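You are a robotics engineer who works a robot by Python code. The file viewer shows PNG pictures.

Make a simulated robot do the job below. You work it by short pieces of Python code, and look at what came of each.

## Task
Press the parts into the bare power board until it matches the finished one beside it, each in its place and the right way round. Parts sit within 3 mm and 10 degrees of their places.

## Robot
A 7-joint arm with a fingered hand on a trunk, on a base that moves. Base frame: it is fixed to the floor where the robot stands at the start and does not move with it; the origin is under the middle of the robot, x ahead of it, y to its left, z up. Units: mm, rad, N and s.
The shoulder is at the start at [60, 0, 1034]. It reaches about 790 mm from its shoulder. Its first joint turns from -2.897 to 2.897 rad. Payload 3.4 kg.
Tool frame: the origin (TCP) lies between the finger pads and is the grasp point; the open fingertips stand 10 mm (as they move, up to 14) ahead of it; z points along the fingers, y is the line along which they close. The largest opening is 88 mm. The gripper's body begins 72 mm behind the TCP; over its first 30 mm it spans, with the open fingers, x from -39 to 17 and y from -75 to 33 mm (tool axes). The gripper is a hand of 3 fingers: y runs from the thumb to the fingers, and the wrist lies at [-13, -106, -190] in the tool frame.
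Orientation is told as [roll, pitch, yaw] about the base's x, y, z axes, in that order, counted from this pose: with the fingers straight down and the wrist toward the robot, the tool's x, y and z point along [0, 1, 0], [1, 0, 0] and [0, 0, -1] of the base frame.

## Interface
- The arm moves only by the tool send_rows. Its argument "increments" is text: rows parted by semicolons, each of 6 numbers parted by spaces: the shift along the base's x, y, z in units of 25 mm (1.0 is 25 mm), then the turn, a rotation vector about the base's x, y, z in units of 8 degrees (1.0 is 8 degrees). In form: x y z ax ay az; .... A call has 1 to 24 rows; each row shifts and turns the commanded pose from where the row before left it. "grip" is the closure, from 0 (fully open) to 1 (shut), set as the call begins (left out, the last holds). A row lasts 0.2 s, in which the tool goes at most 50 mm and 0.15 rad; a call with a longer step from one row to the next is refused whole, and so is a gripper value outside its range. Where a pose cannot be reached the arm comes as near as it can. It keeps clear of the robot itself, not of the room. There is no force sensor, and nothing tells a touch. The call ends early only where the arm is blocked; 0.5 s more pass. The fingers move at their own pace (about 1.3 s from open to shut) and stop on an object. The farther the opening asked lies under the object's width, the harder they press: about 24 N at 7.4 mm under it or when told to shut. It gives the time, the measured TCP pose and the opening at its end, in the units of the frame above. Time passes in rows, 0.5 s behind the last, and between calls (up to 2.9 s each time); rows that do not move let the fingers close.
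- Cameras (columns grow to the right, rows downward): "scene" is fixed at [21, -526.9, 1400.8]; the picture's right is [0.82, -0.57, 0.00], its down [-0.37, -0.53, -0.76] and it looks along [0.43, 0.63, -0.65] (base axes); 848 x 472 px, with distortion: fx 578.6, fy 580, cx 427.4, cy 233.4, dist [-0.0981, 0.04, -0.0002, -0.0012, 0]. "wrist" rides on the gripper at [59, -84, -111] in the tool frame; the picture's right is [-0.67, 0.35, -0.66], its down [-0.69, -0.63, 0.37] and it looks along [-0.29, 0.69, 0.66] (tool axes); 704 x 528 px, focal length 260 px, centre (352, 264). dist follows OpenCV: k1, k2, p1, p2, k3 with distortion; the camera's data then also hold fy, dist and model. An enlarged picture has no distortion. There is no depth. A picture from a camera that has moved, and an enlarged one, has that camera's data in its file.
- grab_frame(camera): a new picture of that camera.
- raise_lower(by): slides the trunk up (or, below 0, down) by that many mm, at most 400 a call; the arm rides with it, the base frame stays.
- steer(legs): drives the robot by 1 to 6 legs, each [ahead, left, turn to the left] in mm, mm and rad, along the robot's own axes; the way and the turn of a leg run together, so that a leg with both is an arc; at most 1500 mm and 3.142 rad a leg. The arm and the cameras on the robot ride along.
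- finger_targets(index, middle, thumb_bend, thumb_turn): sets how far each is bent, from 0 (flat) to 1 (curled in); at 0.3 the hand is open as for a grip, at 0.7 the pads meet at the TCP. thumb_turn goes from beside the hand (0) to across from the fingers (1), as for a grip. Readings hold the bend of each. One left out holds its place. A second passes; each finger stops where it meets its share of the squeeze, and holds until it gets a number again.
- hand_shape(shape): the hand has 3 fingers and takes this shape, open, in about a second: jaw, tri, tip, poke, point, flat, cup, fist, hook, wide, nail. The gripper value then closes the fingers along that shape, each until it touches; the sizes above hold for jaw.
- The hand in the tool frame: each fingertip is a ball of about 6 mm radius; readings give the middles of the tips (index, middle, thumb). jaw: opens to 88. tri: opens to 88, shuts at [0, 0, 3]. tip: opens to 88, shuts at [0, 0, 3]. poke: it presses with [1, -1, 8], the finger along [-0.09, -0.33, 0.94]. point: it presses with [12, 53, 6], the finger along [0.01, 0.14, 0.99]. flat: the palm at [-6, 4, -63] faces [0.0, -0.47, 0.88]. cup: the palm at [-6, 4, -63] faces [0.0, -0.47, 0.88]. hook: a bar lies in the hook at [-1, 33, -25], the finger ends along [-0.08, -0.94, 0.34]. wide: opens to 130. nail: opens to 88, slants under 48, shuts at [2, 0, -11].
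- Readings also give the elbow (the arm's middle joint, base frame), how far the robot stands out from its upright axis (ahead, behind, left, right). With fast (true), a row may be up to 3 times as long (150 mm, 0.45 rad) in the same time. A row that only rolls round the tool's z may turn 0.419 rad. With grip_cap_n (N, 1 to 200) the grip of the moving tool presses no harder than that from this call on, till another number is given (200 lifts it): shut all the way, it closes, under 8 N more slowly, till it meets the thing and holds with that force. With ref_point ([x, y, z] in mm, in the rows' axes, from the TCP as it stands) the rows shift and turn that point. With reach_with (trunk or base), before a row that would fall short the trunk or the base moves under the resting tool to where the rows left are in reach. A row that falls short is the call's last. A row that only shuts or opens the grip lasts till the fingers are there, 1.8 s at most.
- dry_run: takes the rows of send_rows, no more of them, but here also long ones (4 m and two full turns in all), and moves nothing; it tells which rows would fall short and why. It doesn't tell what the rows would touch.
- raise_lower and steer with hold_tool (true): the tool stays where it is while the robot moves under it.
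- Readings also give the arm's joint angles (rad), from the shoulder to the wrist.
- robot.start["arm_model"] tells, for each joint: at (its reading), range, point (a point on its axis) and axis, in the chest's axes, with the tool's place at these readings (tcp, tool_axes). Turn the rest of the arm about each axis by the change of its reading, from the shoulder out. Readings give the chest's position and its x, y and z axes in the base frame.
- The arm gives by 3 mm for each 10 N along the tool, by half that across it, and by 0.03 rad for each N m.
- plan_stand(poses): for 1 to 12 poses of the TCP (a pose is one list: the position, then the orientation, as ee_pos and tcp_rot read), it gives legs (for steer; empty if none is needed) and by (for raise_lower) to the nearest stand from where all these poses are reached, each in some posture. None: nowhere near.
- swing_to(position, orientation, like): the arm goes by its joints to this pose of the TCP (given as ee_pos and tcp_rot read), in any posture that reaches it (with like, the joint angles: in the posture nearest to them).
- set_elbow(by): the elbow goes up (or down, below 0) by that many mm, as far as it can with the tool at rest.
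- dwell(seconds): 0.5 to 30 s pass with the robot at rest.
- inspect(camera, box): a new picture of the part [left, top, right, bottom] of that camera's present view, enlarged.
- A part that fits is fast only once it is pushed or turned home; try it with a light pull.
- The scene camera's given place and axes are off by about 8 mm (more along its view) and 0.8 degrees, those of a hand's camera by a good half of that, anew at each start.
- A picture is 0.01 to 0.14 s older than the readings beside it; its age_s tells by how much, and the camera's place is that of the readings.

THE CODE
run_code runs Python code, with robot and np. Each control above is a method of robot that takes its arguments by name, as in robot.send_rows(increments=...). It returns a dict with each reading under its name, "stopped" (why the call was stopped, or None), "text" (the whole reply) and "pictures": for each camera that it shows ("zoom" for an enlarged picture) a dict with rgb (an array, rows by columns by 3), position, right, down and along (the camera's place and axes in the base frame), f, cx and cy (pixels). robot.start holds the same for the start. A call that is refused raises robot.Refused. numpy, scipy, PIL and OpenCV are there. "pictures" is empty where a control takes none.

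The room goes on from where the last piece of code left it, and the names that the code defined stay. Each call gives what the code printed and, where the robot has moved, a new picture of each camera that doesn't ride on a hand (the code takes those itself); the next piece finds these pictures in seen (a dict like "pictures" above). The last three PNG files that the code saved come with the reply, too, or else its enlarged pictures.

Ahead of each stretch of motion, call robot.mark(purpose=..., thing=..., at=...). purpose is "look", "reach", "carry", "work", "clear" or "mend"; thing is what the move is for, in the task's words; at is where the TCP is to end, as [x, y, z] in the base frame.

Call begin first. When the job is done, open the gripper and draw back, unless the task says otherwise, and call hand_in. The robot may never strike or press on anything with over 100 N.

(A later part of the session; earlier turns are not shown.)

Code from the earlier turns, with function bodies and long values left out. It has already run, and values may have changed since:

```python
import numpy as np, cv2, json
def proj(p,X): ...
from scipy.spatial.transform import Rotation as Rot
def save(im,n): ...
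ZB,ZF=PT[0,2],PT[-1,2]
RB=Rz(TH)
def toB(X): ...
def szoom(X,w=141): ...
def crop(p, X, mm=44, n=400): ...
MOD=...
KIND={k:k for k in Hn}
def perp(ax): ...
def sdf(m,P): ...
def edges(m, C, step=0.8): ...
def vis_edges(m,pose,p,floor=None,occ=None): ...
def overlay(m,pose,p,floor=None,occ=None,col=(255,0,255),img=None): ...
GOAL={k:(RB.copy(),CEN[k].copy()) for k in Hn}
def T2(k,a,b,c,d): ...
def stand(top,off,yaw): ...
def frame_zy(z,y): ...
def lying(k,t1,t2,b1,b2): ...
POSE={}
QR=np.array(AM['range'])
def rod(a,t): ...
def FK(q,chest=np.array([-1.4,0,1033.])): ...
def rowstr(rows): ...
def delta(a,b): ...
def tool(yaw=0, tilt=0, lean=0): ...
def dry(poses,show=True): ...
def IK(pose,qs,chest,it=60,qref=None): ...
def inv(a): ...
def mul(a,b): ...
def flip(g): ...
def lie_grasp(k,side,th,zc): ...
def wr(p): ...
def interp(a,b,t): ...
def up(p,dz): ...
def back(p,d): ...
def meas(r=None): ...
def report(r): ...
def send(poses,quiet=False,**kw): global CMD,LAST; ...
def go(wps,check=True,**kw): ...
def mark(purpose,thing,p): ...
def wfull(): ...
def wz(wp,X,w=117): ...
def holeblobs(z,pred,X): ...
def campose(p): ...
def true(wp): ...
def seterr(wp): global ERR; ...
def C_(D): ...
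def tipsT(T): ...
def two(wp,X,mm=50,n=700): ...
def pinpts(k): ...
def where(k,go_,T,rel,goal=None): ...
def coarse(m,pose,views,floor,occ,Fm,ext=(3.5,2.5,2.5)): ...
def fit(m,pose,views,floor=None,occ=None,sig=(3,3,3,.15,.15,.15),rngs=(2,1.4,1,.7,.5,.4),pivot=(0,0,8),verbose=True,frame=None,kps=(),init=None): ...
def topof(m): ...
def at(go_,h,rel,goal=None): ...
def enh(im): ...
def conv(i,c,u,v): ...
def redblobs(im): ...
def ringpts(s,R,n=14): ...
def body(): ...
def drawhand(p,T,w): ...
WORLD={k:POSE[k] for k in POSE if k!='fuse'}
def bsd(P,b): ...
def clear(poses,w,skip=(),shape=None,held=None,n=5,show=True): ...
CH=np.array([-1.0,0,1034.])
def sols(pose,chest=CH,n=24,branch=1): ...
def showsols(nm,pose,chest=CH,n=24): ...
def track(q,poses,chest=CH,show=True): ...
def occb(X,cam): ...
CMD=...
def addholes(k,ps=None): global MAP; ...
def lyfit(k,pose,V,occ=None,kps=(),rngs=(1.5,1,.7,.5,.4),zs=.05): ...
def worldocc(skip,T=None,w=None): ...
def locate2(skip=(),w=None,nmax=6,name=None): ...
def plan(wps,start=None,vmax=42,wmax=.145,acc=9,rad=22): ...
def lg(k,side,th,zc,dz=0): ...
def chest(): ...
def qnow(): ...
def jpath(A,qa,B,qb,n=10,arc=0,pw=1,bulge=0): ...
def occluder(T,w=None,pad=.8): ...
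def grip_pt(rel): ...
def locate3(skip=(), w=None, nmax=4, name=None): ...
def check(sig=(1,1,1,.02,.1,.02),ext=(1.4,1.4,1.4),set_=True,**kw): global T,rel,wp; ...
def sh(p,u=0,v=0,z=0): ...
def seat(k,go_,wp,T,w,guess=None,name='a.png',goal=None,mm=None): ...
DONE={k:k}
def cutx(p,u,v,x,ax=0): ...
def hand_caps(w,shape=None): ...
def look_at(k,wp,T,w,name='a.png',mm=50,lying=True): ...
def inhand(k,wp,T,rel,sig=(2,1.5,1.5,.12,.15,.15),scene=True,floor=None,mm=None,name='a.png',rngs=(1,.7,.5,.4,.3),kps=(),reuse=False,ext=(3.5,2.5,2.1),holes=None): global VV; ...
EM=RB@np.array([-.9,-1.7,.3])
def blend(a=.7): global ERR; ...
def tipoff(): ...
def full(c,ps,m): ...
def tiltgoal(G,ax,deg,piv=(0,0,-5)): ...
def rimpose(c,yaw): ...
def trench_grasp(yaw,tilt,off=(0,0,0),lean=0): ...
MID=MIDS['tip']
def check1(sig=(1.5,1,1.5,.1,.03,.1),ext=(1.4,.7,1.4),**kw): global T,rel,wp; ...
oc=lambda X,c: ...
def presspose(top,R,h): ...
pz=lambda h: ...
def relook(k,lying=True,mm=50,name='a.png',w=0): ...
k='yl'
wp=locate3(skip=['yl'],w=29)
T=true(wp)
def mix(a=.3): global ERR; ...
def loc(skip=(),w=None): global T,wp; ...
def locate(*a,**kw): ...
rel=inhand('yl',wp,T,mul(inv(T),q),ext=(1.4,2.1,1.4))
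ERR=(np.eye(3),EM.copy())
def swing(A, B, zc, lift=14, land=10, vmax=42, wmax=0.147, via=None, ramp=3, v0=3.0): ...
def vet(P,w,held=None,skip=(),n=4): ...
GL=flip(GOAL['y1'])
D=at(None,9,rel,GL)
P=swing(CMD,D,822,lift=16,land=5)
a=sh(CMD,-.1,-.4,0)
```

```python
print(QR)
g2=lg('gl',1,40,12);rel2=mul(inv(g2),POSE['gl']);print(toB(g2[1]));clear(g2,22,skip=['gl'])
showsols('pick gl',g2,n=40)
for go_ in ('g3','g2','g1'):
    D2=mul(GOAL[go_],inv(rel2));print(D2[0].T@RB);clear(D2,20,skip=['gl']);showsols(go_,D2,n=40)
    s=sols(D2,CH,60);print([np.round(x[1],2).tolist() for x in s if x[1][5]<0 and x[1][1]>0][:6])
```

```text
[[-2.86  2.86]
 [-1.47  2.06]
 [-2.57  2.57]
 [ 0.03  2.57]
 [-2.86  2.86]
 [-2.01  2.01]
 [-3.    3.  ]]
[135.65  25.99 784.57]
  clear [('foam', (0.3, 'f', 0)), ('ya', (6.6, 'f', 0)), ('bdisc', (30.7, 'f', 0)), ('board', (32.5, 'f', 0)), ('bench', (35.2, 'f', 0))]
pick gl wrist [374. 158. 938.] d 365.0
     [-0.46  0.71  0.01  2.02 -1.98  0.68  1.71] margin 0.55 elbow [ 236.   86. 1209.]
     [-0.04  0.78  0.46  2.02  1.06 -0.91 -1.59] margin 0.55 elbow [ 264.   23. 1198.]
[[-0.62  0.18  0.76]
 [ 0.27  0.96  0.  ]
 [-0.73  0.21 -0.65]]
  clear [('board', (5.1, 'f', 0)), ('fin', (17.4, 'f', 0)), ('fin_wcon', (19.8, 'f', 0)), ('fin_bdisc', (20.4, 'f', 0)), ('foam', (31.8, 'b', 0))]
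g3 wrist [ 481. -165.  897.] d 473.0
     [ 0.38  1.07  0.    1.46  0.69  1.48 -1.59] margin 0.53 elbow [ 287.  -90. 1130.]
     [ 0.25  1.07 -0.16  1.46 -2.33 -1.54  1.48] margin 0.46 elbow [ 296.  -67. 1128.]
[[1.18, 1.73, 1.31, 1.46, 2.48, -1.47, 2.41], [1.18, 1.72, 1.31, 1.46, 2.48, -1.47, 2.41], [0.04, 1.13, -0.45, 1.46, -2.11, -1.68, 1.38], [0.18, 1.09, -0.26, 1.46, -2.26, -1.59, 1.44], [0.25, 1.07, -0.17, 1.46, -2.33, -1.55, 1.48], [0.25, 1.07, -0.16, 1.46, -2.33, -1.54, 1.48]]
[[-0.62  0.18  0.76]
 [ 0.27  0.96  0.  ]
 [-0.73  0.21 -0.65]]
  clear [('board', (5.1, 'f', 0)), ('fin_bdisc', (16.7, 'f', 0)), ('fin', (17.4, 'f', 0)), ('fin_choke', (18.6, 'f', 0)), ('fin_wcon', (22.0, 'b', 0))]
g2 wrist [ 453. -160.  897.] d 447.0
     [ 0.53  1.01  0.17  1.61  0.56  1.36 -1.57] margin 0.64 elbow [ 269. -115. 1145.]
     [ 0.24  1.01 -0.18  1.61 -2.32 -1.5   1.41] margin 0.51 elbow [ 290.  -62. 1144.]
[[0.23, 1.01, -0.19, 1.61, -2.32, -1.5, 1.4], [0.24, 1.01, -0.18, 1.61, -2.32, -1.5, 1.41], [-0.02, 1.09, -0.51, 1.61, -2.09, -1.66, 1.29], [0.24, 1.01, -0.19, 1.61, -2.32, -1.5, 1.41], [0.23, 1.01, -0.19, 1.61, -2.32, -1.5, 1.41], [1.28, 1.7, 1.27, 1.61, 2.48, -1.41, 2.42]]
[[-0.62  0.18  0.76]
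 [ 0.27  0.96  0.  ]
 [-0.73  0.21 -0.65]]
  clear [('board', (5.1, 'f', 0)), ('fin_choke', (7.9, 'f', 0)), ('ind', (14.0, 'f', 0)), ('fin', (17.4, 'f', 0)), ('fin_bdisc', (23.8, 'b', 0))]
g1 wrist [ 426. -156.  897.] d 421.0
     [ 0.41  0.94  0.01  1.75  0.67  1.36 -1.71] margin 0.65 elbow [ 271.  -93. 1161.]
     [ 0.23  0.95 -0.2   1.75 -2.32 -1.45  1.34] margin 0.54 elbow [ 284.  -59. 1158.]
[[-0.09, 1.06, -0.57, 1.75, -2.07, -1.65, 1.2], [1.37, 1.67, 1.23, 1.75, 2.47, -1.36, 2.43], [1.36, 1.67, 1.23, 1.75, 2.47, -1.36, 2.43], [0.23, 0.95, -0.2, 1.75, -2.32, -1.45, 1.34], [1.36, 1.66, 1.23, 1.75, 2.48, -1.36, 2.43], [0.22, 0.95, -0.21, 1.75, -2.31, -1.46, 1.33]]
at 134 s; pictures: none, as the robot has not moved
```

```python
def press(k,G,Rv,wopen,hnow,depth=7,off=(0,0),topz=None,lift=14,cap=7,groove=0):
    # let go, rise over the top while turning upright, shut the tips, press, lift off
    global ERR
    m=MOD[KIND[k]];top=G[1]+RB@np.array([off[0],off[1],0])+[0,0,topz or topof(m)]
    pz=lambda h:C_(presspose(top,Rv,6-groove+h))
    A=CMD;B=pz(hnow+3.5+groove);ang=Rot.from_matrix(B[0]@A[0].T).magnitude();n=max(int(np.ceil(ang/.14))+1,3)
    v=np.r_[.5,np.ones(n-2),.5];s=np.cumsum(v)/v.sum();mA=A[1]+A[0]@MID;mB=B[1]+B[0]@MID;P=[A]
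    for t in s:
        R=interp(A,B,t)[0];X=mA+(mB-mA)*t;X[2]=mA[2]+(mB[2]-mA[2])*min(1,t*1.35);P.append((R,X-R@MID))
    mark('work',NAME[k],pz(0));send(P,quiet=True,grip=1-wopen/88,grip_cap_n=cap)
    h0=hnow+3.5+groove;nw=int(np.ceil(wopen/14));hs=[h0]*nw+list(np.linspace(h0,-depth,int(np.ceil((h0+depth)/3))+1)[1:])+[-depth]*2+[-depth+4,2,lift*.6,lift]
    send([pz(h) for h in hs],grip=1)
NAME=dict(yl='yellow capacitor',ya='yellow capacitor',gl='green capacitor',ga='green capacitor',gb='green capacitor',bra='brown capacitor',brl='brown capacitor',fuse='red fuse',bcon='beige connector',wcon='white connector',bdisc='blue disc',hsa='heat sink',hsb='heat sink',big='big black capacitor',rect='rectifier',relay='blue relay',trafo='transformer',choke='choke')
ERR=(np.eye(3),np.array(RB@[-1.2,-2.4,.2]))
press('yl',GL,tool(-90),28,2.6)
loc(w=0);q=seat('yl',None,wp,T,0,goal=GL)
```

```text
t 140.9 stop None at [-15.94  46.72 807.3 ] off [ 0.73  1.69 -2.12] [ 0.23 -0.11  0.08] w 0.1 
  tips [[0.9, 3.0, 3.3], [-7.2, -3.1, -43.8], [-0.8, -5.4, 2.8]] q [0.204, 0.998, 1.054, 1.892, 2.028, -1.613, -0.03] chest [-1.5, 1.4, 1034.1]
locate: holes 63 ['fuse', 'ntc', 'ga', 'bcon'] med 0.1 px 0.44 sd 0.03
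true [-15.49  47.96 807.08] cmd-true [-1.18 -2.93  2.34]
  coarse [-0.01 -0.01 -0.7 ] score 0.6
  SEAT yl shift [ 0.19  0.46 -0.22] turn [-0.32 -0.07 -0.68]
at 145 s; pictures: scene, a.png
```

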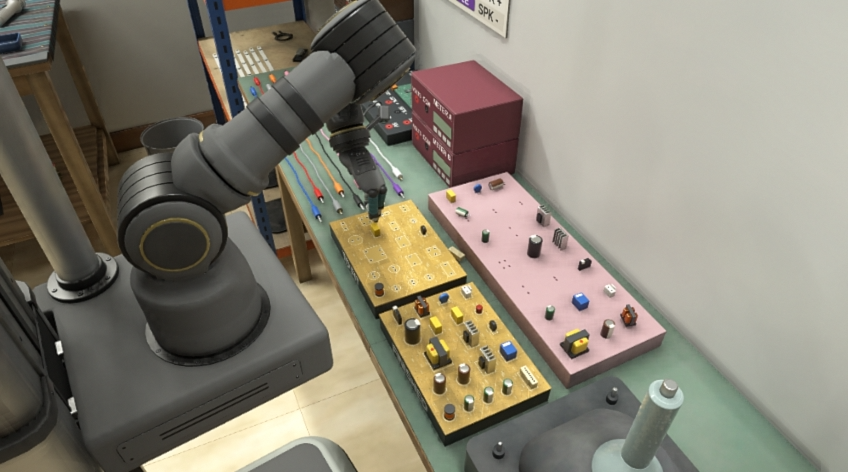

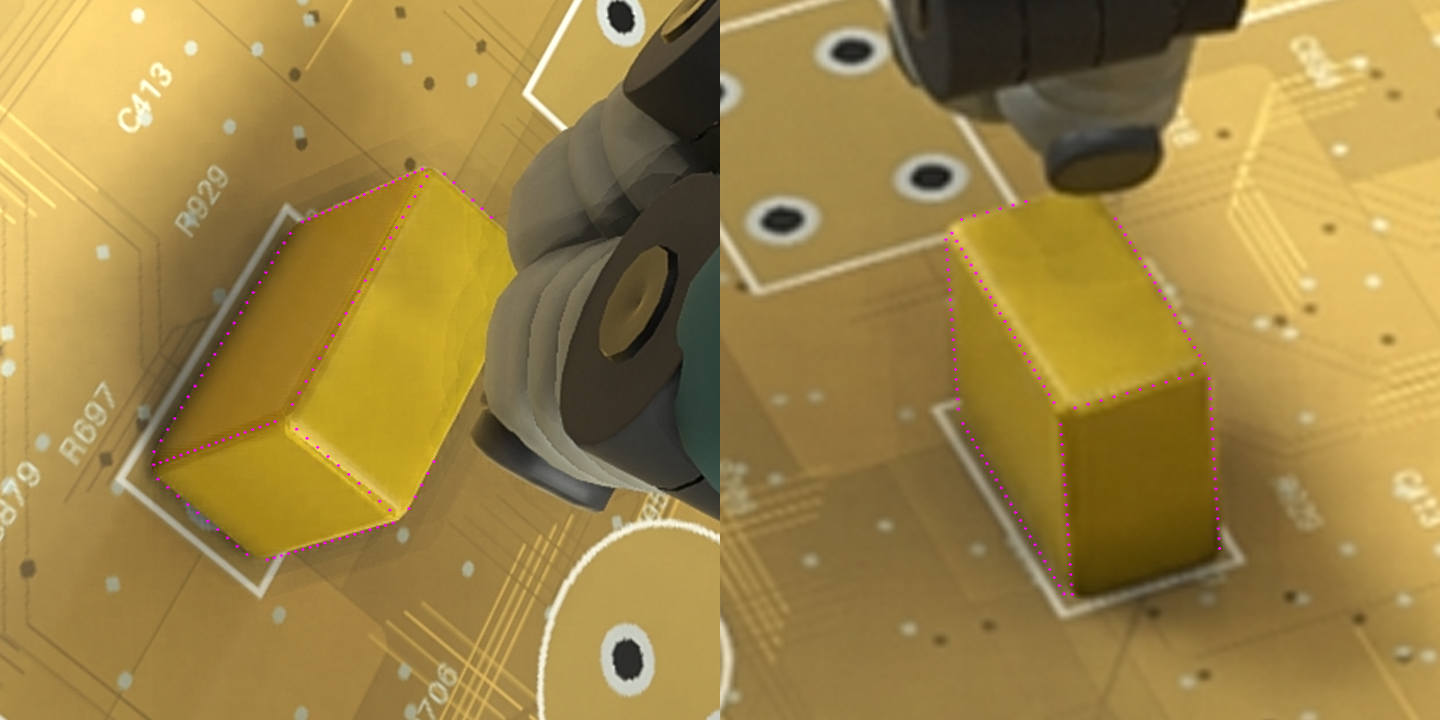

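```python
WORLD['yl']=q;DONE['y1']='yl'
k='gl';g=lg('gl',1,40,12);g=up(g,ZF+6.3-(g[1]+g[0]@MID)[2]);ERR=(np.eye(3),EM.copy())
H=C_(up(g,13));P=swing(CMD,H,816,lift=0,land=6)
if vet(P,22):
    mark('reach','green capacitor',g);r=send(P,grip=1-22/88,grip_cap_n=5)
    loc(['gl'],22);q=look_at('gl',wp,T,22,mm=56)
```

```text
clear [('gl', (7.4, 'f', 19)), ('foam', (13.3, 'f', 19)), ('ya', (16.1, 'f', 19)), ('yl', (19.9, 'f', 2))]
   end [ 0.1   0.78  0.6   2.04  1.05 -0.97 -1.66] margins [2.67 1.1  1.53 0.51 0.81 0.39 1.32] err 0.0 maxstep 0.13
  rows 20 max step 11.3 0.143 ok
t 149.3 stop None at [136.82  24.12 799.1 ] off [ 2.07 -0.17  1.57] [-0.06  0.36 -0.3 ] w 22.5 
  tips [[0.2, 17.7, 3.2], [-7.4, -3.1, -39.9], [-0.1, -18.4, 2.2]] q [0.258, 0.883, 0.787, 2.03, 1.005, -1.079, -1.759] chest [-1.5, 1.3, 1034.0]
locate: holes 12 ['ntc', 'bcon', 'ya', 'ga'] med 0.08 px 0.18 sd 0.06
true [137.08  25.75 798.42] cmd-true [-2.34 -1.46 -0.89]
  fit shift [ 0.2  -0.35 -0.3 ] turn [-0.16 -0.13  0.13] med 0.05 n 220 sd [0.09 0.1  0.09] [0.67 0.51 0.66] kp []
  gl [142.3   14.81 781.68] axis [-0.49  0.87  0.01] y [ 0.84  0.47 -0.27]
at 149 s; pictures: scene, a.png
```

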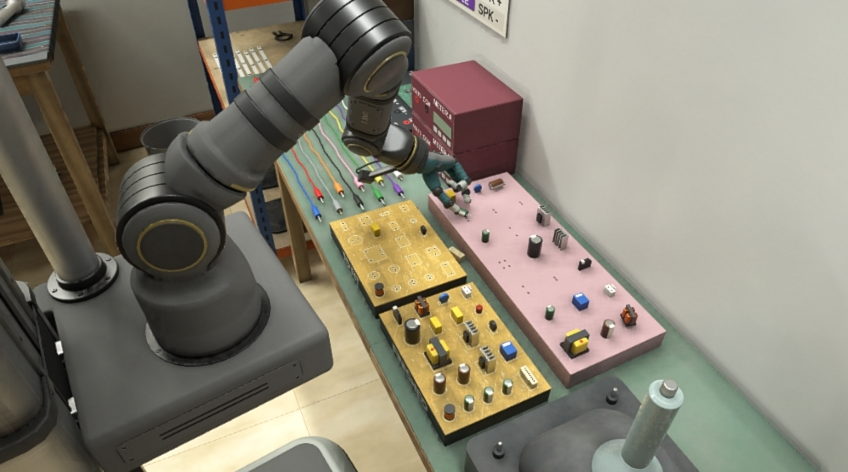

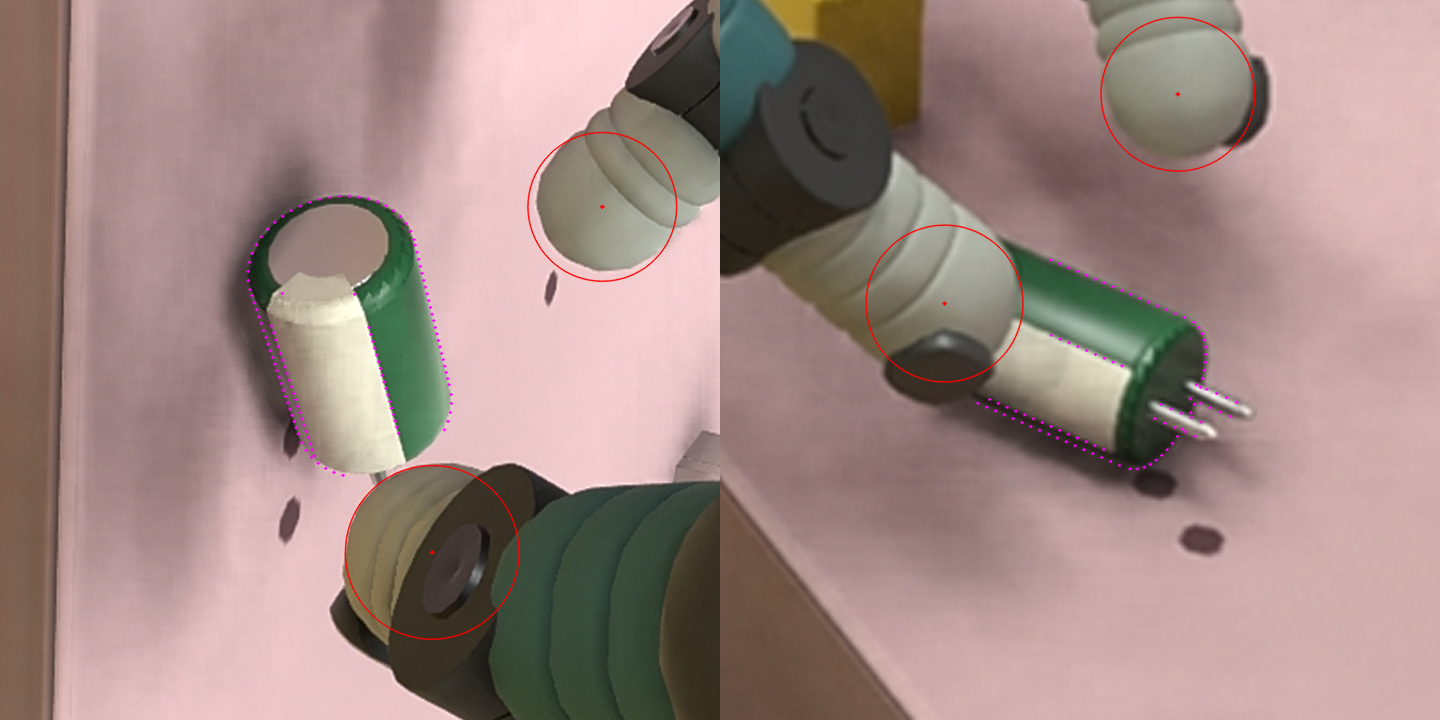

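```python
POSE['gl']=q;g=lg('gl',1,40,12);g=up(g,ZF+5.9-(g[1]+g[0]@MID)[2]);mix(.4)
GL=GOAL['g3'];rel=mul(inv(g),up(q,-.6))
def carry_via(A,qa,D,qb0,n=8):
    qb,e=IK(D,np.array(qb0,float),chest());return [p[0] for p in jpath(A,qa,D,qb,n)[:-1]],qb
A=C_(g);qa=IK(A,qnow(),chest())[0];D=at(None,8.5,rel,GL)
via,qb=carry_via(A,qa,D,[.41,1.07,.1,1.46,.69,1.48,-1.59]);print(qa,qb)
P=swing(A,D,822,lift=14,land=5,via=via)
clear(P,12,held=('gl',rel),skip=['gl'],n=6);Q=track(qa,P,chest());print(len(P));print(Q[::3])
print(dry([A]+P[1::2]+[P[-1]],False)['text'])
```

```text
[ 0.24  0.92  0.76  2.03  0.95 -1.09 -1.72] [ 0.42  1.04  0.06  1.47  0.64  1.47 -1.57]
  clear [('foam', (1.4, 'p', 0)), ('board', (1.7, 'p', 19)), ('ya', (7.1, 'f', 0)), ('fin', (25.1, 'f', 19)), ('fin_bdisc', (25.2, 'f', 19)), ('fin_wcon', (27.2, 'f', 19))]
   end [ 0.43  1.04  0.06  1.47  0.64  1.47 -1.57] margins [2.17 1.02 1.65 0.36 1.59 0.53 0.94] err 0.0 maxstep 0.57
20
[[ 0.24  0.91  0.76  2.03  0.95 -1.09 -1.72]
 [ 0.3   0.81  0.81  2.08  1.02 -1.02 -1.76]
 [ 0.62  0.63  0.91  2.2   1.12 -0.52 -1.9 ]
 [ 0.23  0.42  0.16  2.13  1.06  0.39 -1.77]
 [ 0.32  0.61  0.05  1.89  0.83  0.96 -1.67]
 [ 0.39  0.88  0.04  1.59  0.68  1.4  -1.58]
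 [ 0.42  1.04  0.06  1.48  0.64  1.47 -1.57]]
every row is in reach
fingertips at the last pose, as now bent (base frame): [[390.0, 12.0, 790.0], [416.0, -22.0, 813.0], [376.0, -20.0, 791.0]]
at 149 s; pictures: scene
```

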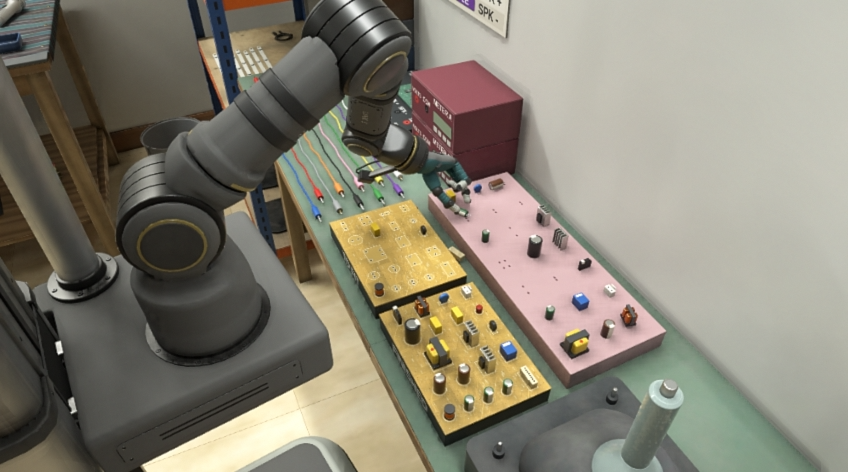

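```python
r=go([(C_(g),5)])
r=send([CMD]*4,grip=1,grip_cap_n=5)
WH=12;WORLD.pop('gl');loc();print((T[1]-g[1])@RB)
rel=inhand('gl',wp,T,mul(inv(T),q),ext=(1.4,2.1,1.4),sig=(1.5,1.5,1.5,.08,.08,.2),name='b.png');grip_pt(rel)
dlt=((T[1]+T[0]@MID)-(mul(T,rel)[1]+mul(T,rel)[0][:,2]*12))[2];print('tips above axis',dlt,r['fingertips'])
if abs(dlt)<1.4:
    ERR=(np.eye(3),EM.copy());A=CMD;D=at(None,8.5,rel,GL);via,qb=carry_via(A,qnow(),D,qb);P=swing(A,D,820,lift=14,land=5,via=via)
    if vet(P,12,(k,rel)):
        mark('carry','green capacitor',D);r=send(P,grip_cap_n=4)
        d=check(sig=(1.5,1,1.5,.08,.1,.15));print(tipoff())
```

```text
t 150.2 stop None at [134.77  26.23 783.9 ] off [0.4  1.51 0.25] [-0.37 -0.08 -0.05] w 22.4 
  tips [[0.2, 17.7, 3.2], [-7.4, -3.1, -39.9], [-0.1, -18.4, 2.2]] q [0.234, 0.922, 0.756, 2.023, 0.956, -1.096, -1.723] chest [-1.6, 1.3, 1034.0]
t 151.6 stop None at [135.1   26.08 784.3 ] off [0.73 1.36 0.65] [-0.36 -0.21  0.  ] w 8.1 
  tips [[1.0, 9.5, 3.6], [-6.7, -2.6, -42.3], [0.2, -9.8, 1.5]] q [0.234, 0.922, 0.756, 2.023, 0.955, -1.096, -1.721] chest [-1.6, 1.2, 1034.0]
locate: holes 12 ['ntc', 'bcon', 'ya', 'ga'] med 0.07 px 0.18 sd 0.05
true [136.32  26.19 784.86] cmd-true [-1.95 -1.47 -1.2 ]
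[ 0.48 -0.14  1.03]
  coarse [ 0.   0.7 -0.7] score 0.67
  fit shift [ 0.04  0.75 -0.5 ] turn [ 4.88  1.91 -6.92] med 0.04 n 171 sd [0.11 0.12 0.09] [1.35 1.4  1.46] kp []
  pinch point in the part [ 0.04 -0.38 11.29]
tips above axis 0.15922263608945286 [[1.0, 9.5, 3.6], [-6.7, -2.6, -42.3], [0.2, -9.8, 1.5]]
  clear [('foam', (0.9, 'p', 0)), ('board', (2.2, 'p', 19)), ('ya', (7.1, 'f', 0)), ('fin_bdisc', (24.1, 'f', 19))]
   end [ 1.34  2.06  1.74  1.63  1.92 -1.66 -3.  ] margins [1.52 0.   0.77 0.37 0.94 0.34 0.  ] err 0.553 maxstep 0.55
  rows 20 max step 13.4 0.135 ok
t 156.7 stop None at [ 25.28 -86.85 793.4 ] off [1.64 1.64 1.47] [-0.15  0.17 -0.11] w 5.9 
  tips [[-0.4, 9.8, 4.1], [-7.1, -3.6, -45.0], [-0.2, -10.7, 2.5]] q [0.527, 0.962, 0.145, 1.606, 0.646, 1.314, -1.513] chest [-1.5, 0.8, 1033.8]
locate: holes 37 ['fin_choke', 'fin_rect', 'fin_wcon', 'fin_bdisc'] med 0.07 px 0.11 sd 0.07
true [ 25.34 -86.51 792.22] cmd-true [-1.69 -1.98 -0.28] [ 0.06 -0.14  0.13] meas-true [-0.06 -0.34  1.18]
  coarse [ 0.35 -0.7   0.35] score 0.74
  fit shift [-0.19 -0.43  0.8 ] turn [ 1.8  -3.07  2.74] med 0.04 n 116 sd [0.13 0.22 0.16] [1.57 0.9  1.77] kp []
  pinch point in the part [ 0.66 -0.19 11.96]
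  part from goal: shift [ 0.46 -0.79  8.43] turn [-4.27 -1.36 -0.57] pin tips off [[0.63, -1.25, 8.24], [0.57, -1.23, 8.65]]
[ 0.6  -1.24  8.44]
at 157 s; pictures: scene, b.png, a.png
```

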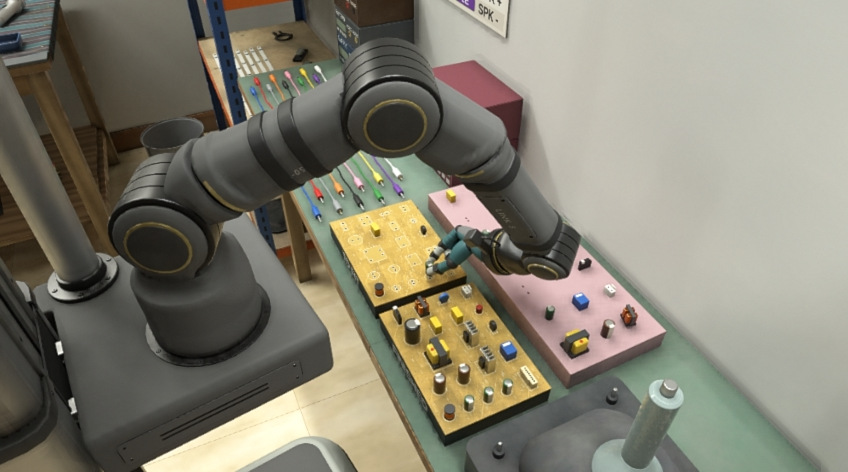

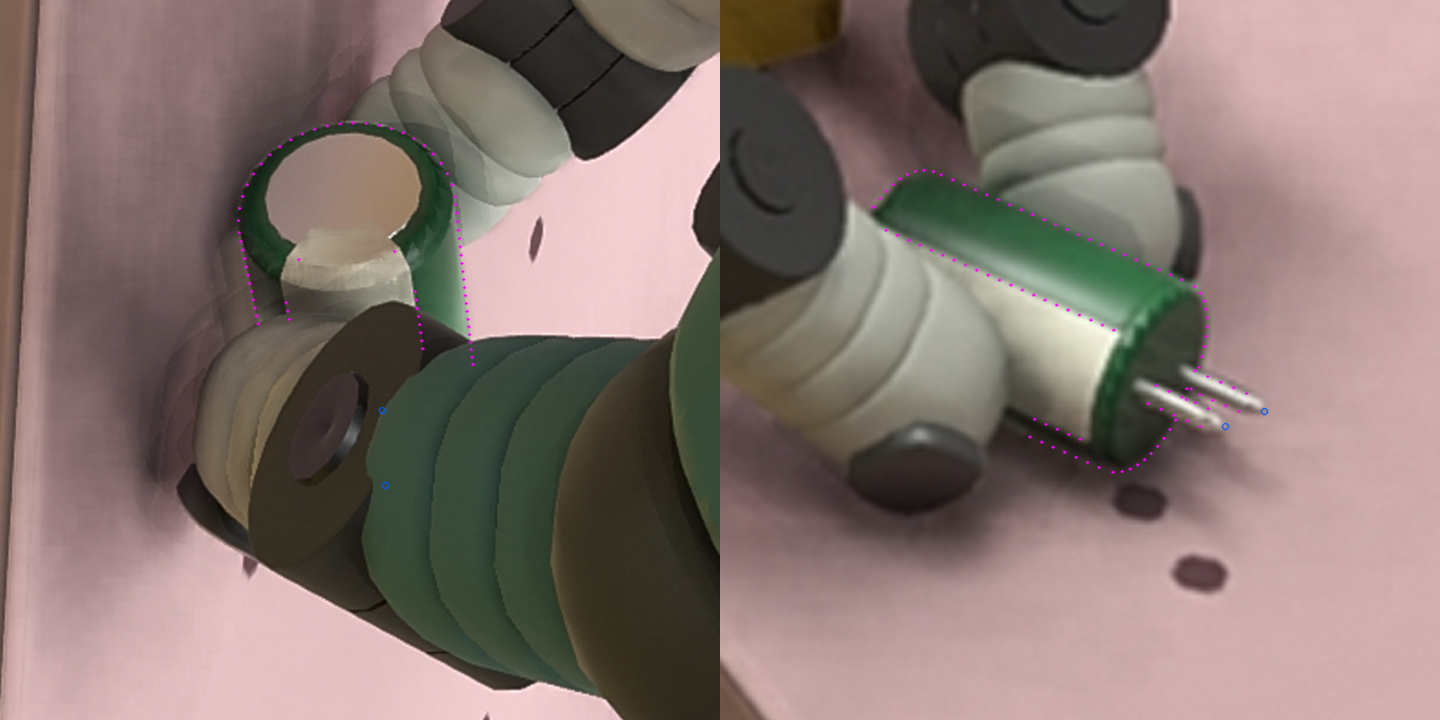

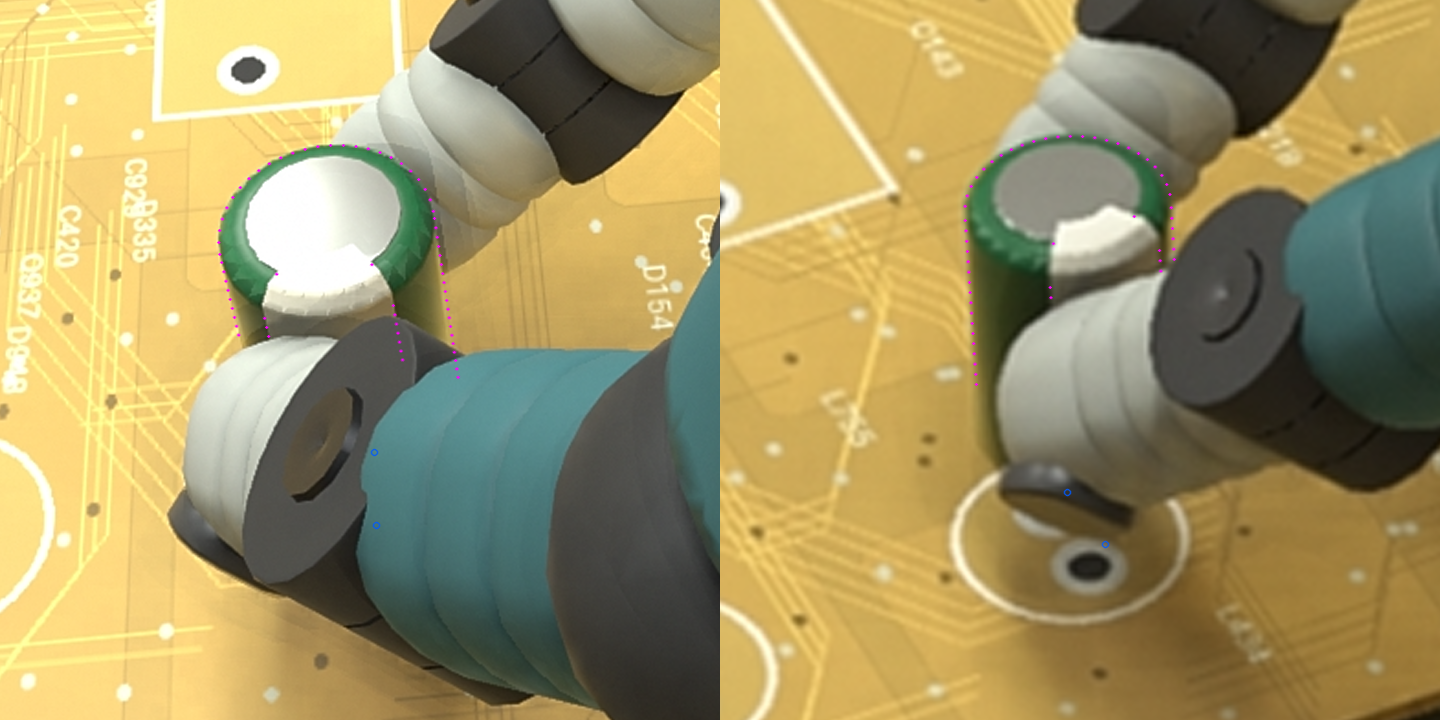

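```python
X=GL[1]+[0,0,3];c=crop(szoom(X),X,20,800);pp=mul(T,rel)
im=c['rgb'].copy();im2=im.copy()
for u,v in proj(c,pinpts(k)@pp[0].T+pp[1]): cv2.circle(im2,(int(u),int(v)),4,(0,90,255),1,cv2.LINE_AA);print(u,v)
save(np.hstack([im,im2]),'a.png')
```

```text
396.49436289564613 376.0726391852295
489.32817114515103 504.9194455225452
at 157 s; pictures: a.png
```

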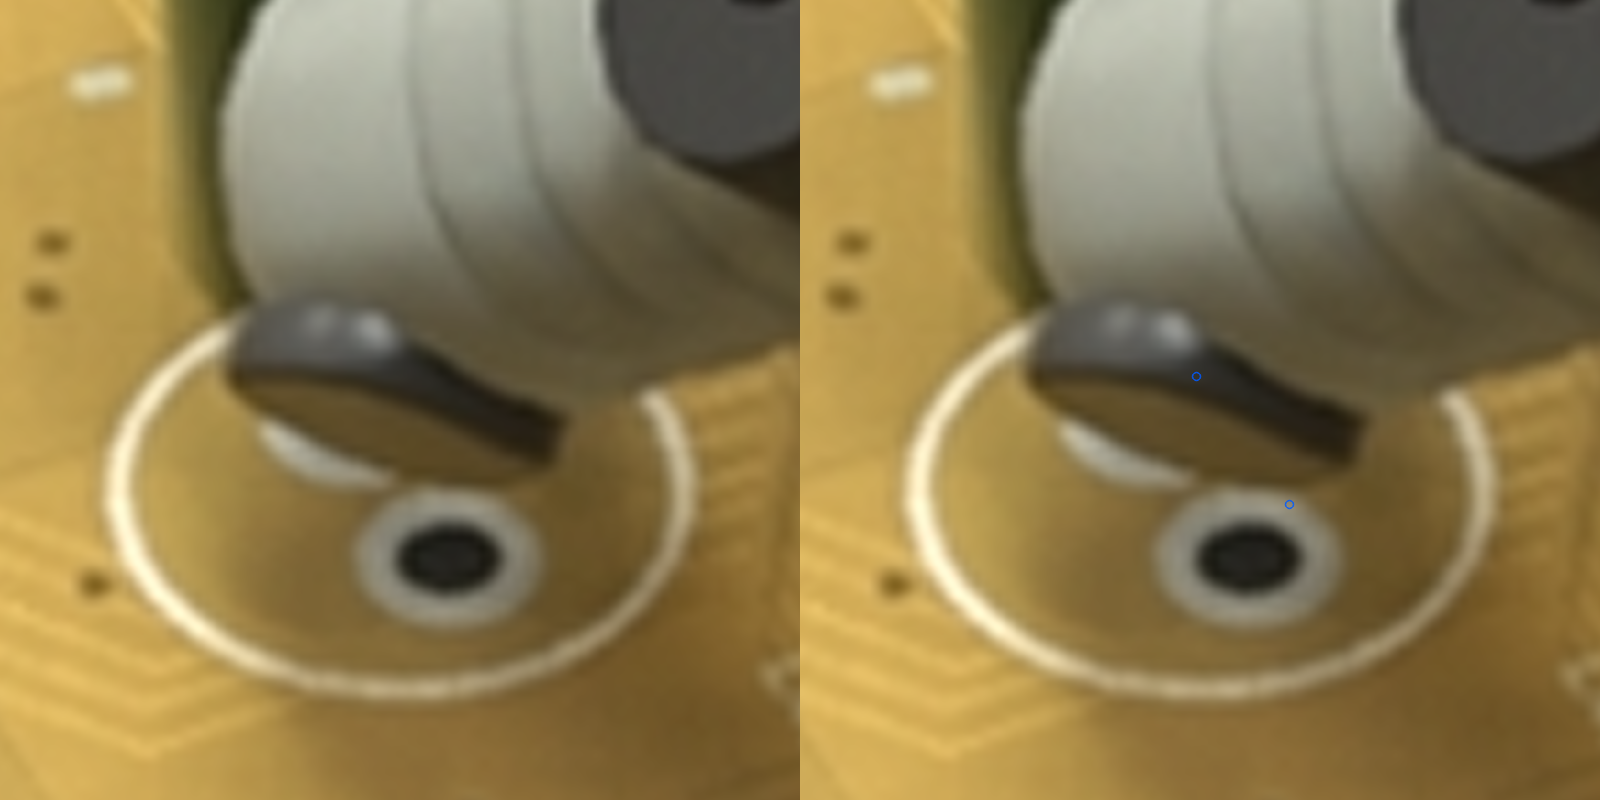

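```python
rel_new=rel;rel_old=mul(inv((D[0],D[1]-EM)),up(GL,8.5));where(k,None,T,rel_old,GL)
rel=inhand(k,wp,T,rel_old,sig=(1,.6,1,.02,.05,.03),ext=(.7,.7,.7),floor=ZB,reuse=True);grip_pt(rel);where(k,None,T,rel,GL);print(tipoff())
pp=mul(T,rel);print(proj(c,pinpts(k)@pp[0].T+pp[1]))
```

```text
part from goal: shift [0.76 0.27 9.09] turn [-0.06  0.14 -0.13] pin tips off [[0.75, 0.26, 9.09], [0.74, 0.26, 9.09]]
  coarse [ 0.35 -0.7   0.35] score 0.7
  fit shift [-0.23 -0.22  0.85] turn [ 0.11 -2.53  0.3 ] med 0.03 n 115 sd [0.13 0.18 0.15] [0.98 0.79 1.31] kp []
  pinch point in the part [ 0.6  -0.36 12.01]
  part from goal: shift [ 0.67 -0.02  8.35] turn [-1.36 -2.05 -0.17] pin tips off [[0.89, -0.16, 8.29], [0.87, -0.16, 8.42]]
[ 0.88 -0.16  8.36]
[[387.3  343.83]
 [481.63 480.24]]
at 157 s; pictures: a.png
```

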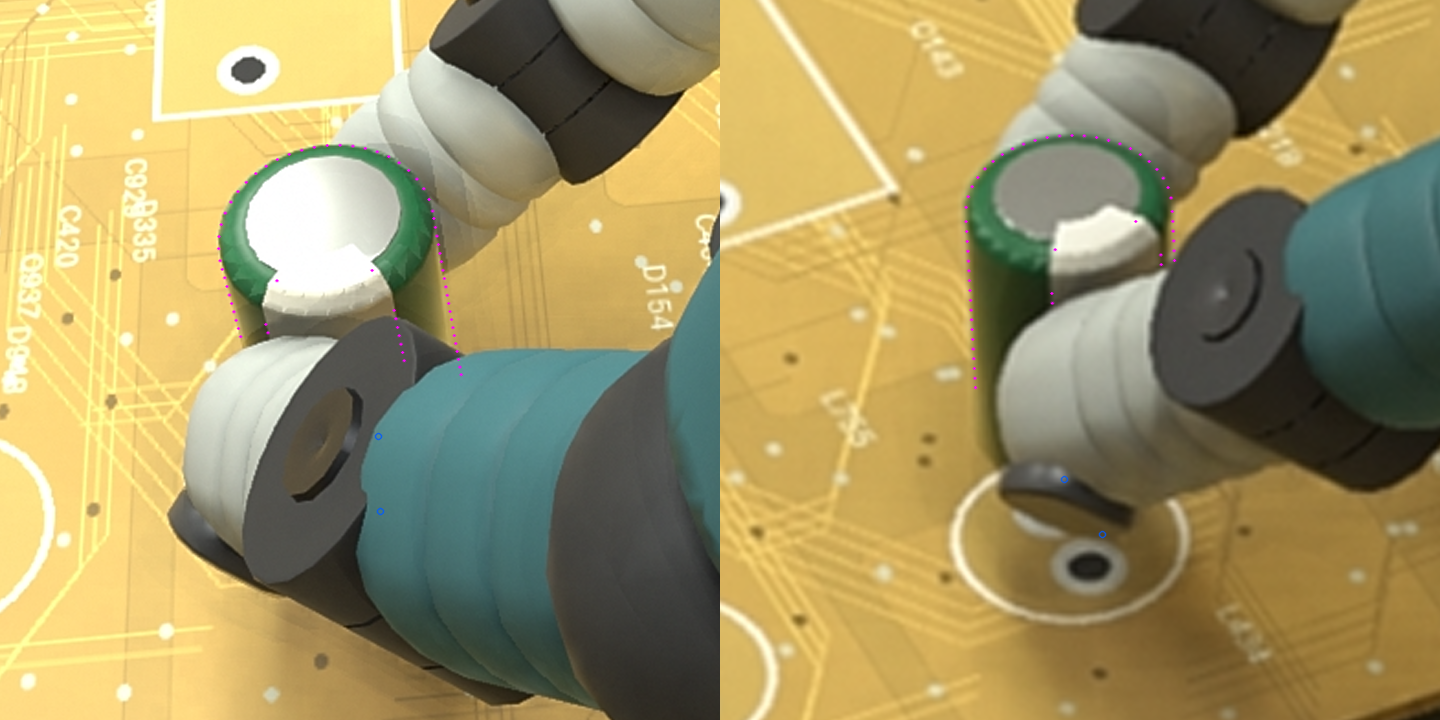

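```python
r=send([sh(CMD,-.8,.2,-1.4)]*1)
d=check(sig=(.5,.4,.5,.012,.03,.02),ext=None,name='b.png');o=tipoff();print(o)
if np.linalg.norm(o[:2])<.75:
    mark('work','green capacitor',at(None,0,rel,GL));a=sh(CMD,-o[0]*.6,-o[1]*.6,0)
    r=send([up(a,-z) for z in np.linspace(0,o[2]-1.2,5)[1:]])
    d=check(sig=(1,.6,1.5,.03,.08,.05),ext=(1.4,.7,1.4),set_=False);print(tipoff())
```

```text
t 157.4 stop None at [ 23.75 -86.78 791.  ] off [0.91 1.5  0.47] [-0.15  0.17 -0.11] w 5.9 
  tips [[-0.4, 9.8, 4.1], [-7.1, -3.6, -45.0], [-0.2, -10.7, 2.5]] q [0.529, 0.962, 0.147, 1.613, 0.648, 1.307, -1.517] chest [-1.5, 0.8, 1033.8]
locate: holes 38 ['fin_choke', 'fin_rect', 'fin_wcon', 'fin_bdisc'] med 0.07 px 0.11 sd 0.06
true [ 24.06 -85.99 790.55] cmd-true [-1.22 -2.3  -0.02] [ 0.09 -0.11  0.14] meas-true [-0.31 -0.79  0.45]
  fit shift [-0.03  0.05  0.09] turn [ 0.   -1.46  0.15] med 0.04 n 113 sd [0.11 0.16 0.15] [0.64 0.81 0.98] kp []
  pinch point in the part [ 0.62 -0.42 12.09]
  part from goal: shift [-0.35  0.4   6.6 ] turn [-2.09 -3.36 -0.23] pin tips off [[0.01, 0.18, 6.51], [-0.01, 0.19, 6.71]]
[-0.    0.19  6.61]
t 158.8 stop None at [ 23.72 -86.58 786.2 ] off [0.88 1.81 1.08] [ 0.    0.23 -0.11] w 5.2 
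  tips [[1.1, 10.5, 3.8], [-7.1, -3.6, -45.0], [1.3, -10.5, 3.3]] q [0.529, 0.977, 0.147, 1.604, 0.646, 1.304, -1.52] chest [-1.7, 0.8, 1033.8]
locate: holes 39 ['fin_choke', 'fin_rect', 'fin_wcon', 'fin_bdisc'] med 0.08 px 0.17 sd 0.06
true [ 23.82 -86.04 785.74] cmd-true [-0.97 -2.35 -0.62]
  coarse [1.4  0.35 0.  ] score 0.7
  fit shift [ 1.41  0.08 -0.64] turn [ 0.46 -3.03  1.13] med 0.05 n 129 sd [0.11 0.17 0.16] [1.16 1.06 1.51] kp []
  pinch point in the part [ 0.87 -0.62 10.57]
  part from goal: shift [-0.51  0.19  3.29] turn [-4.32 -5.65 -0.53] pin tips off [[0.12, -0.27, 3.13], [0.05, -0.25, 3.54]]
[ 0.08 -0.26  3.33]
at 159 s; pictures: scene, b.png, a.png
```

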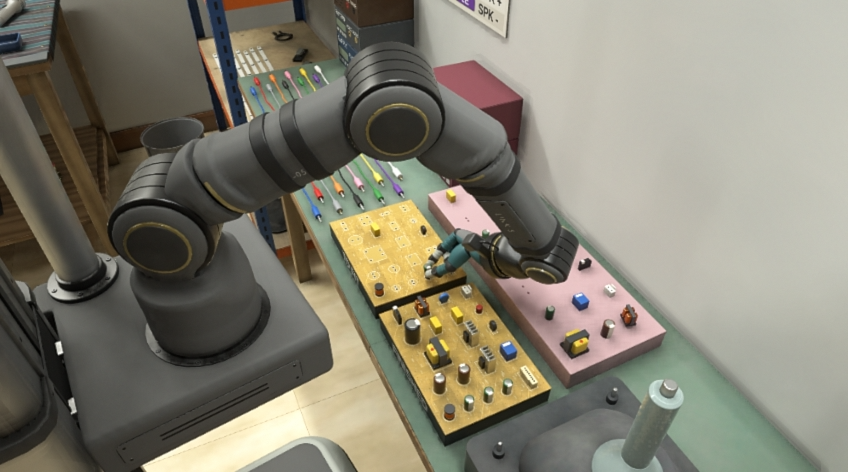

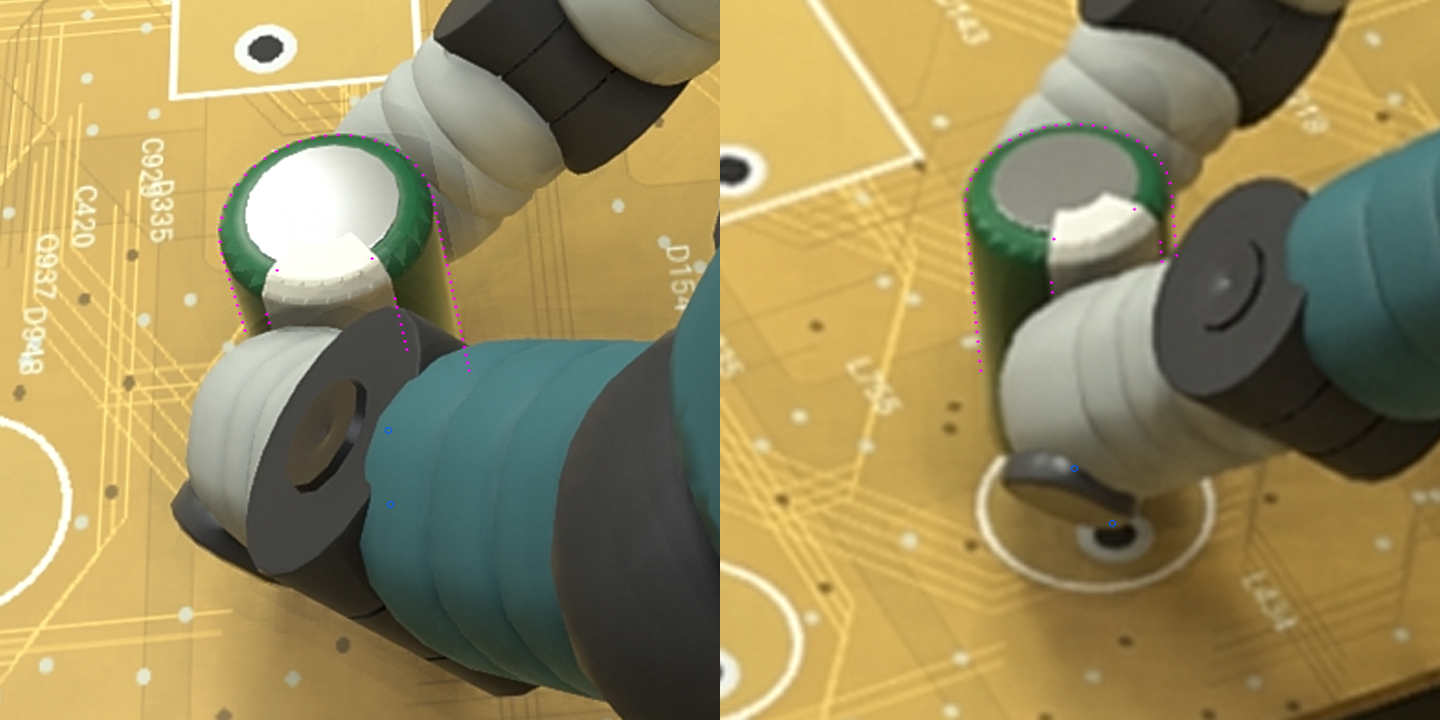

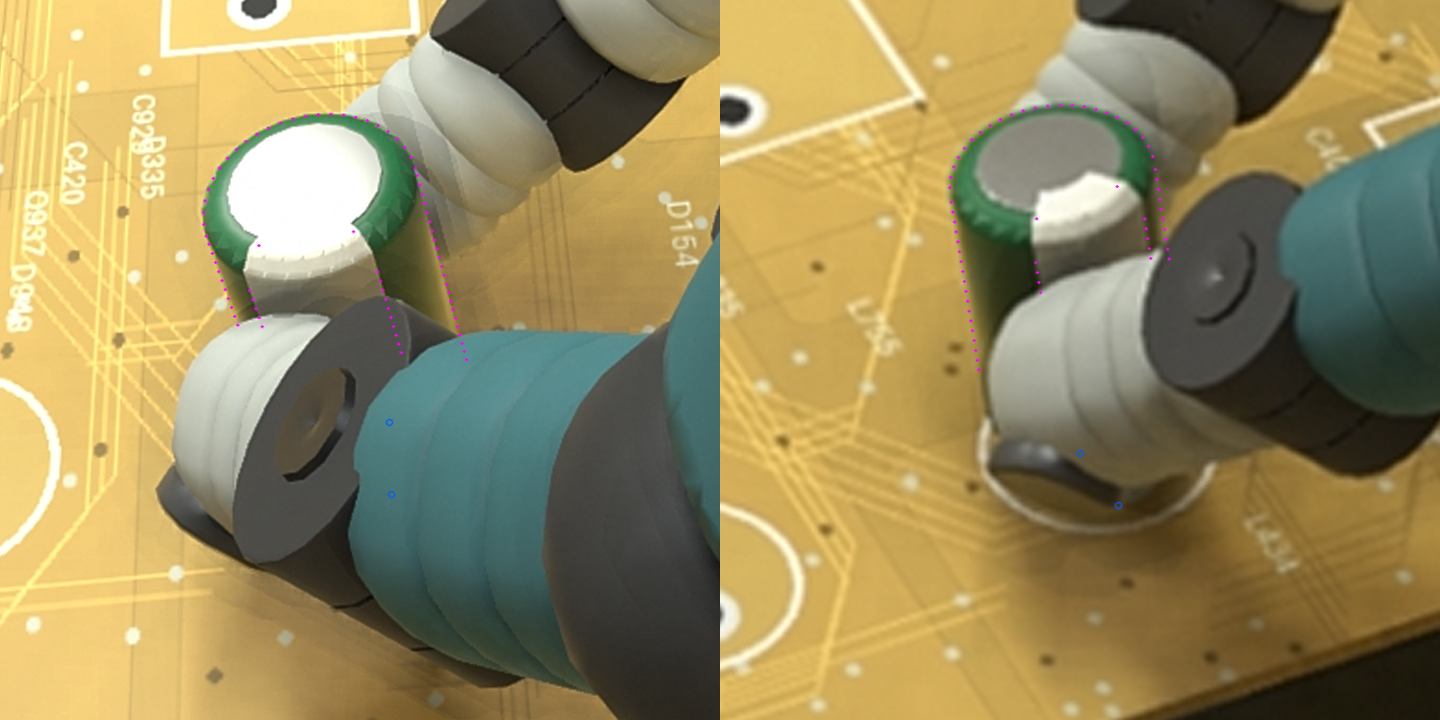

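```python
r=send([sh(CMD,1.3,-.5,-.6),sh(CMD,2.0,-.8,-2),sh(CMD,2.0,-.8,-3.2)],grip_cap_n=5.5)
d=check(sig=(1,.6,1.5,.05,.08,.05),ext=(1.4,.7,1.4),set_=False);print(tipoff())
```

```text
t 159.8 stop None at [ 26.35 -87.9  783.9 ] off [1.51 1.3  1.98] [ 0.05  0.34 -0.12] w 3.3 
  tips [[1.1, 10.5, 3.8], [-7.4, -1.3, -47.7], [1.1, -8.8, 3.3]] q [0.527, 0.991, 0.145, 1.588, 0.646, 1.306, -1.518] chest [-1.7, 0.8, 1033.8]
locate: holes 38 ['fin_choke', 'fin_rect', 'fin_wcon', 'fin_bdisc'] med 0.09 px 0.11 sd 0.06
true [ 25.76 -86.33 783.33] cmd-true [-0.91 -2.87 -1.41]
  coarse [ 1.05  0.7  -0.35] score 0.63
  fit shift [0.91 0.78 0.14] turn [1.97 2.43 2.52] med 0.04 n 142 sd [0.11 0.19 0.14] [1.34 0.66 1.47] kp []
  pinch point in the part [ 1.18 -1.57  9.9 ]
  part from goal: shift [0.45 0.58 1.44] turn [-6.25 -2.11 -0.65] pin tips off [[0.7, -0.09, 1.18], [0.63, -0.06, 1.78]]
[ 0.67 -0.08  1.48]
at 160 s; pictures: scene, a.png
```

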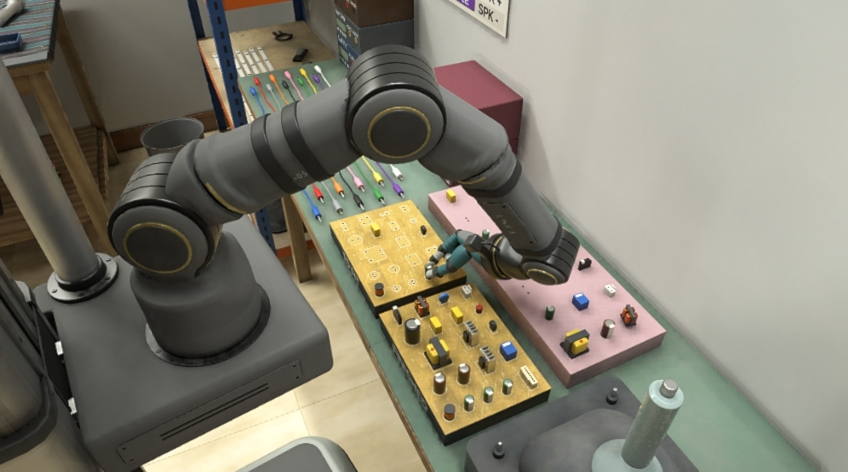

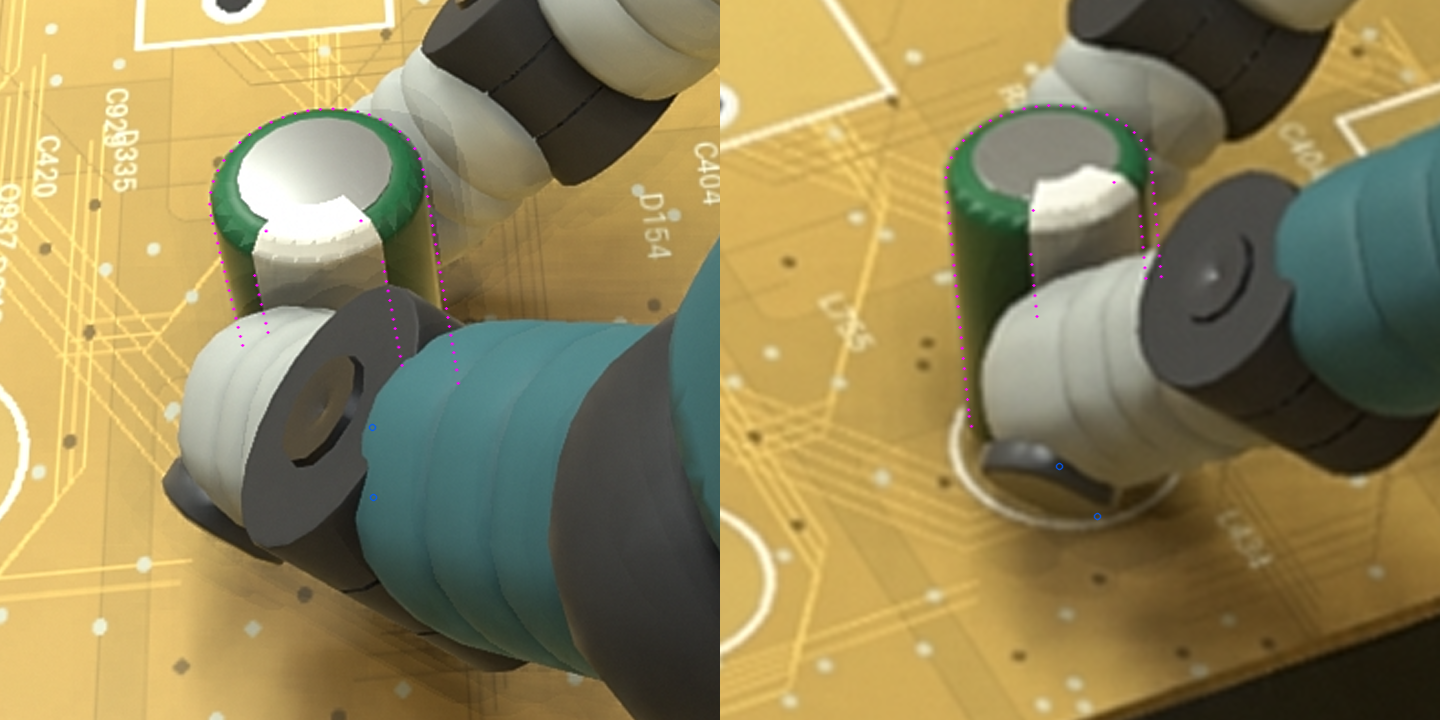

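```python
ERR=(np.eye(3),np.array(RB@[-1.0,-2.2,.2]))
press('gl',GL,tool(90),21,1.6,depth=7,groove=0.3,off=(0,.5))
loc(w=0);q=seat('gl',None,wp,T,0,goal=GL)
```

```text
t 167.3 stop None at [ 22.72 -84.01 811.7 ] off [ 0.77  3.14 -1.42] [-0.17  0.06 -0.13] w 0.0 
  tips [[0.3, 2.4, 2.5], [-7.2, -3.1, -41.9], [-2.1, -5.3, 3.0]] q [0.66, 0.499, 0.36, 2.126, 0.677, 0.792, -2.29] chest [-1.7, 0.9, 1033.7]
locate: holes 57 ['fin_rect', 'fin_choke', 'fin_bdisc', 'fin_wcon'] med 0.1 px 0.18 sd 0.06
true [ 23.94 -82.72 811.3 ] cmd-true [-2.   -4.43  1.82]
  coarse [-0.36 -0.01 -1.05] score 0.43
  SEAT gl shift [ 0.1   0.36 -2.4 ] turn [-4.51 -2.38 -0.17]
at 172 s; pictures: scene, a.png
```

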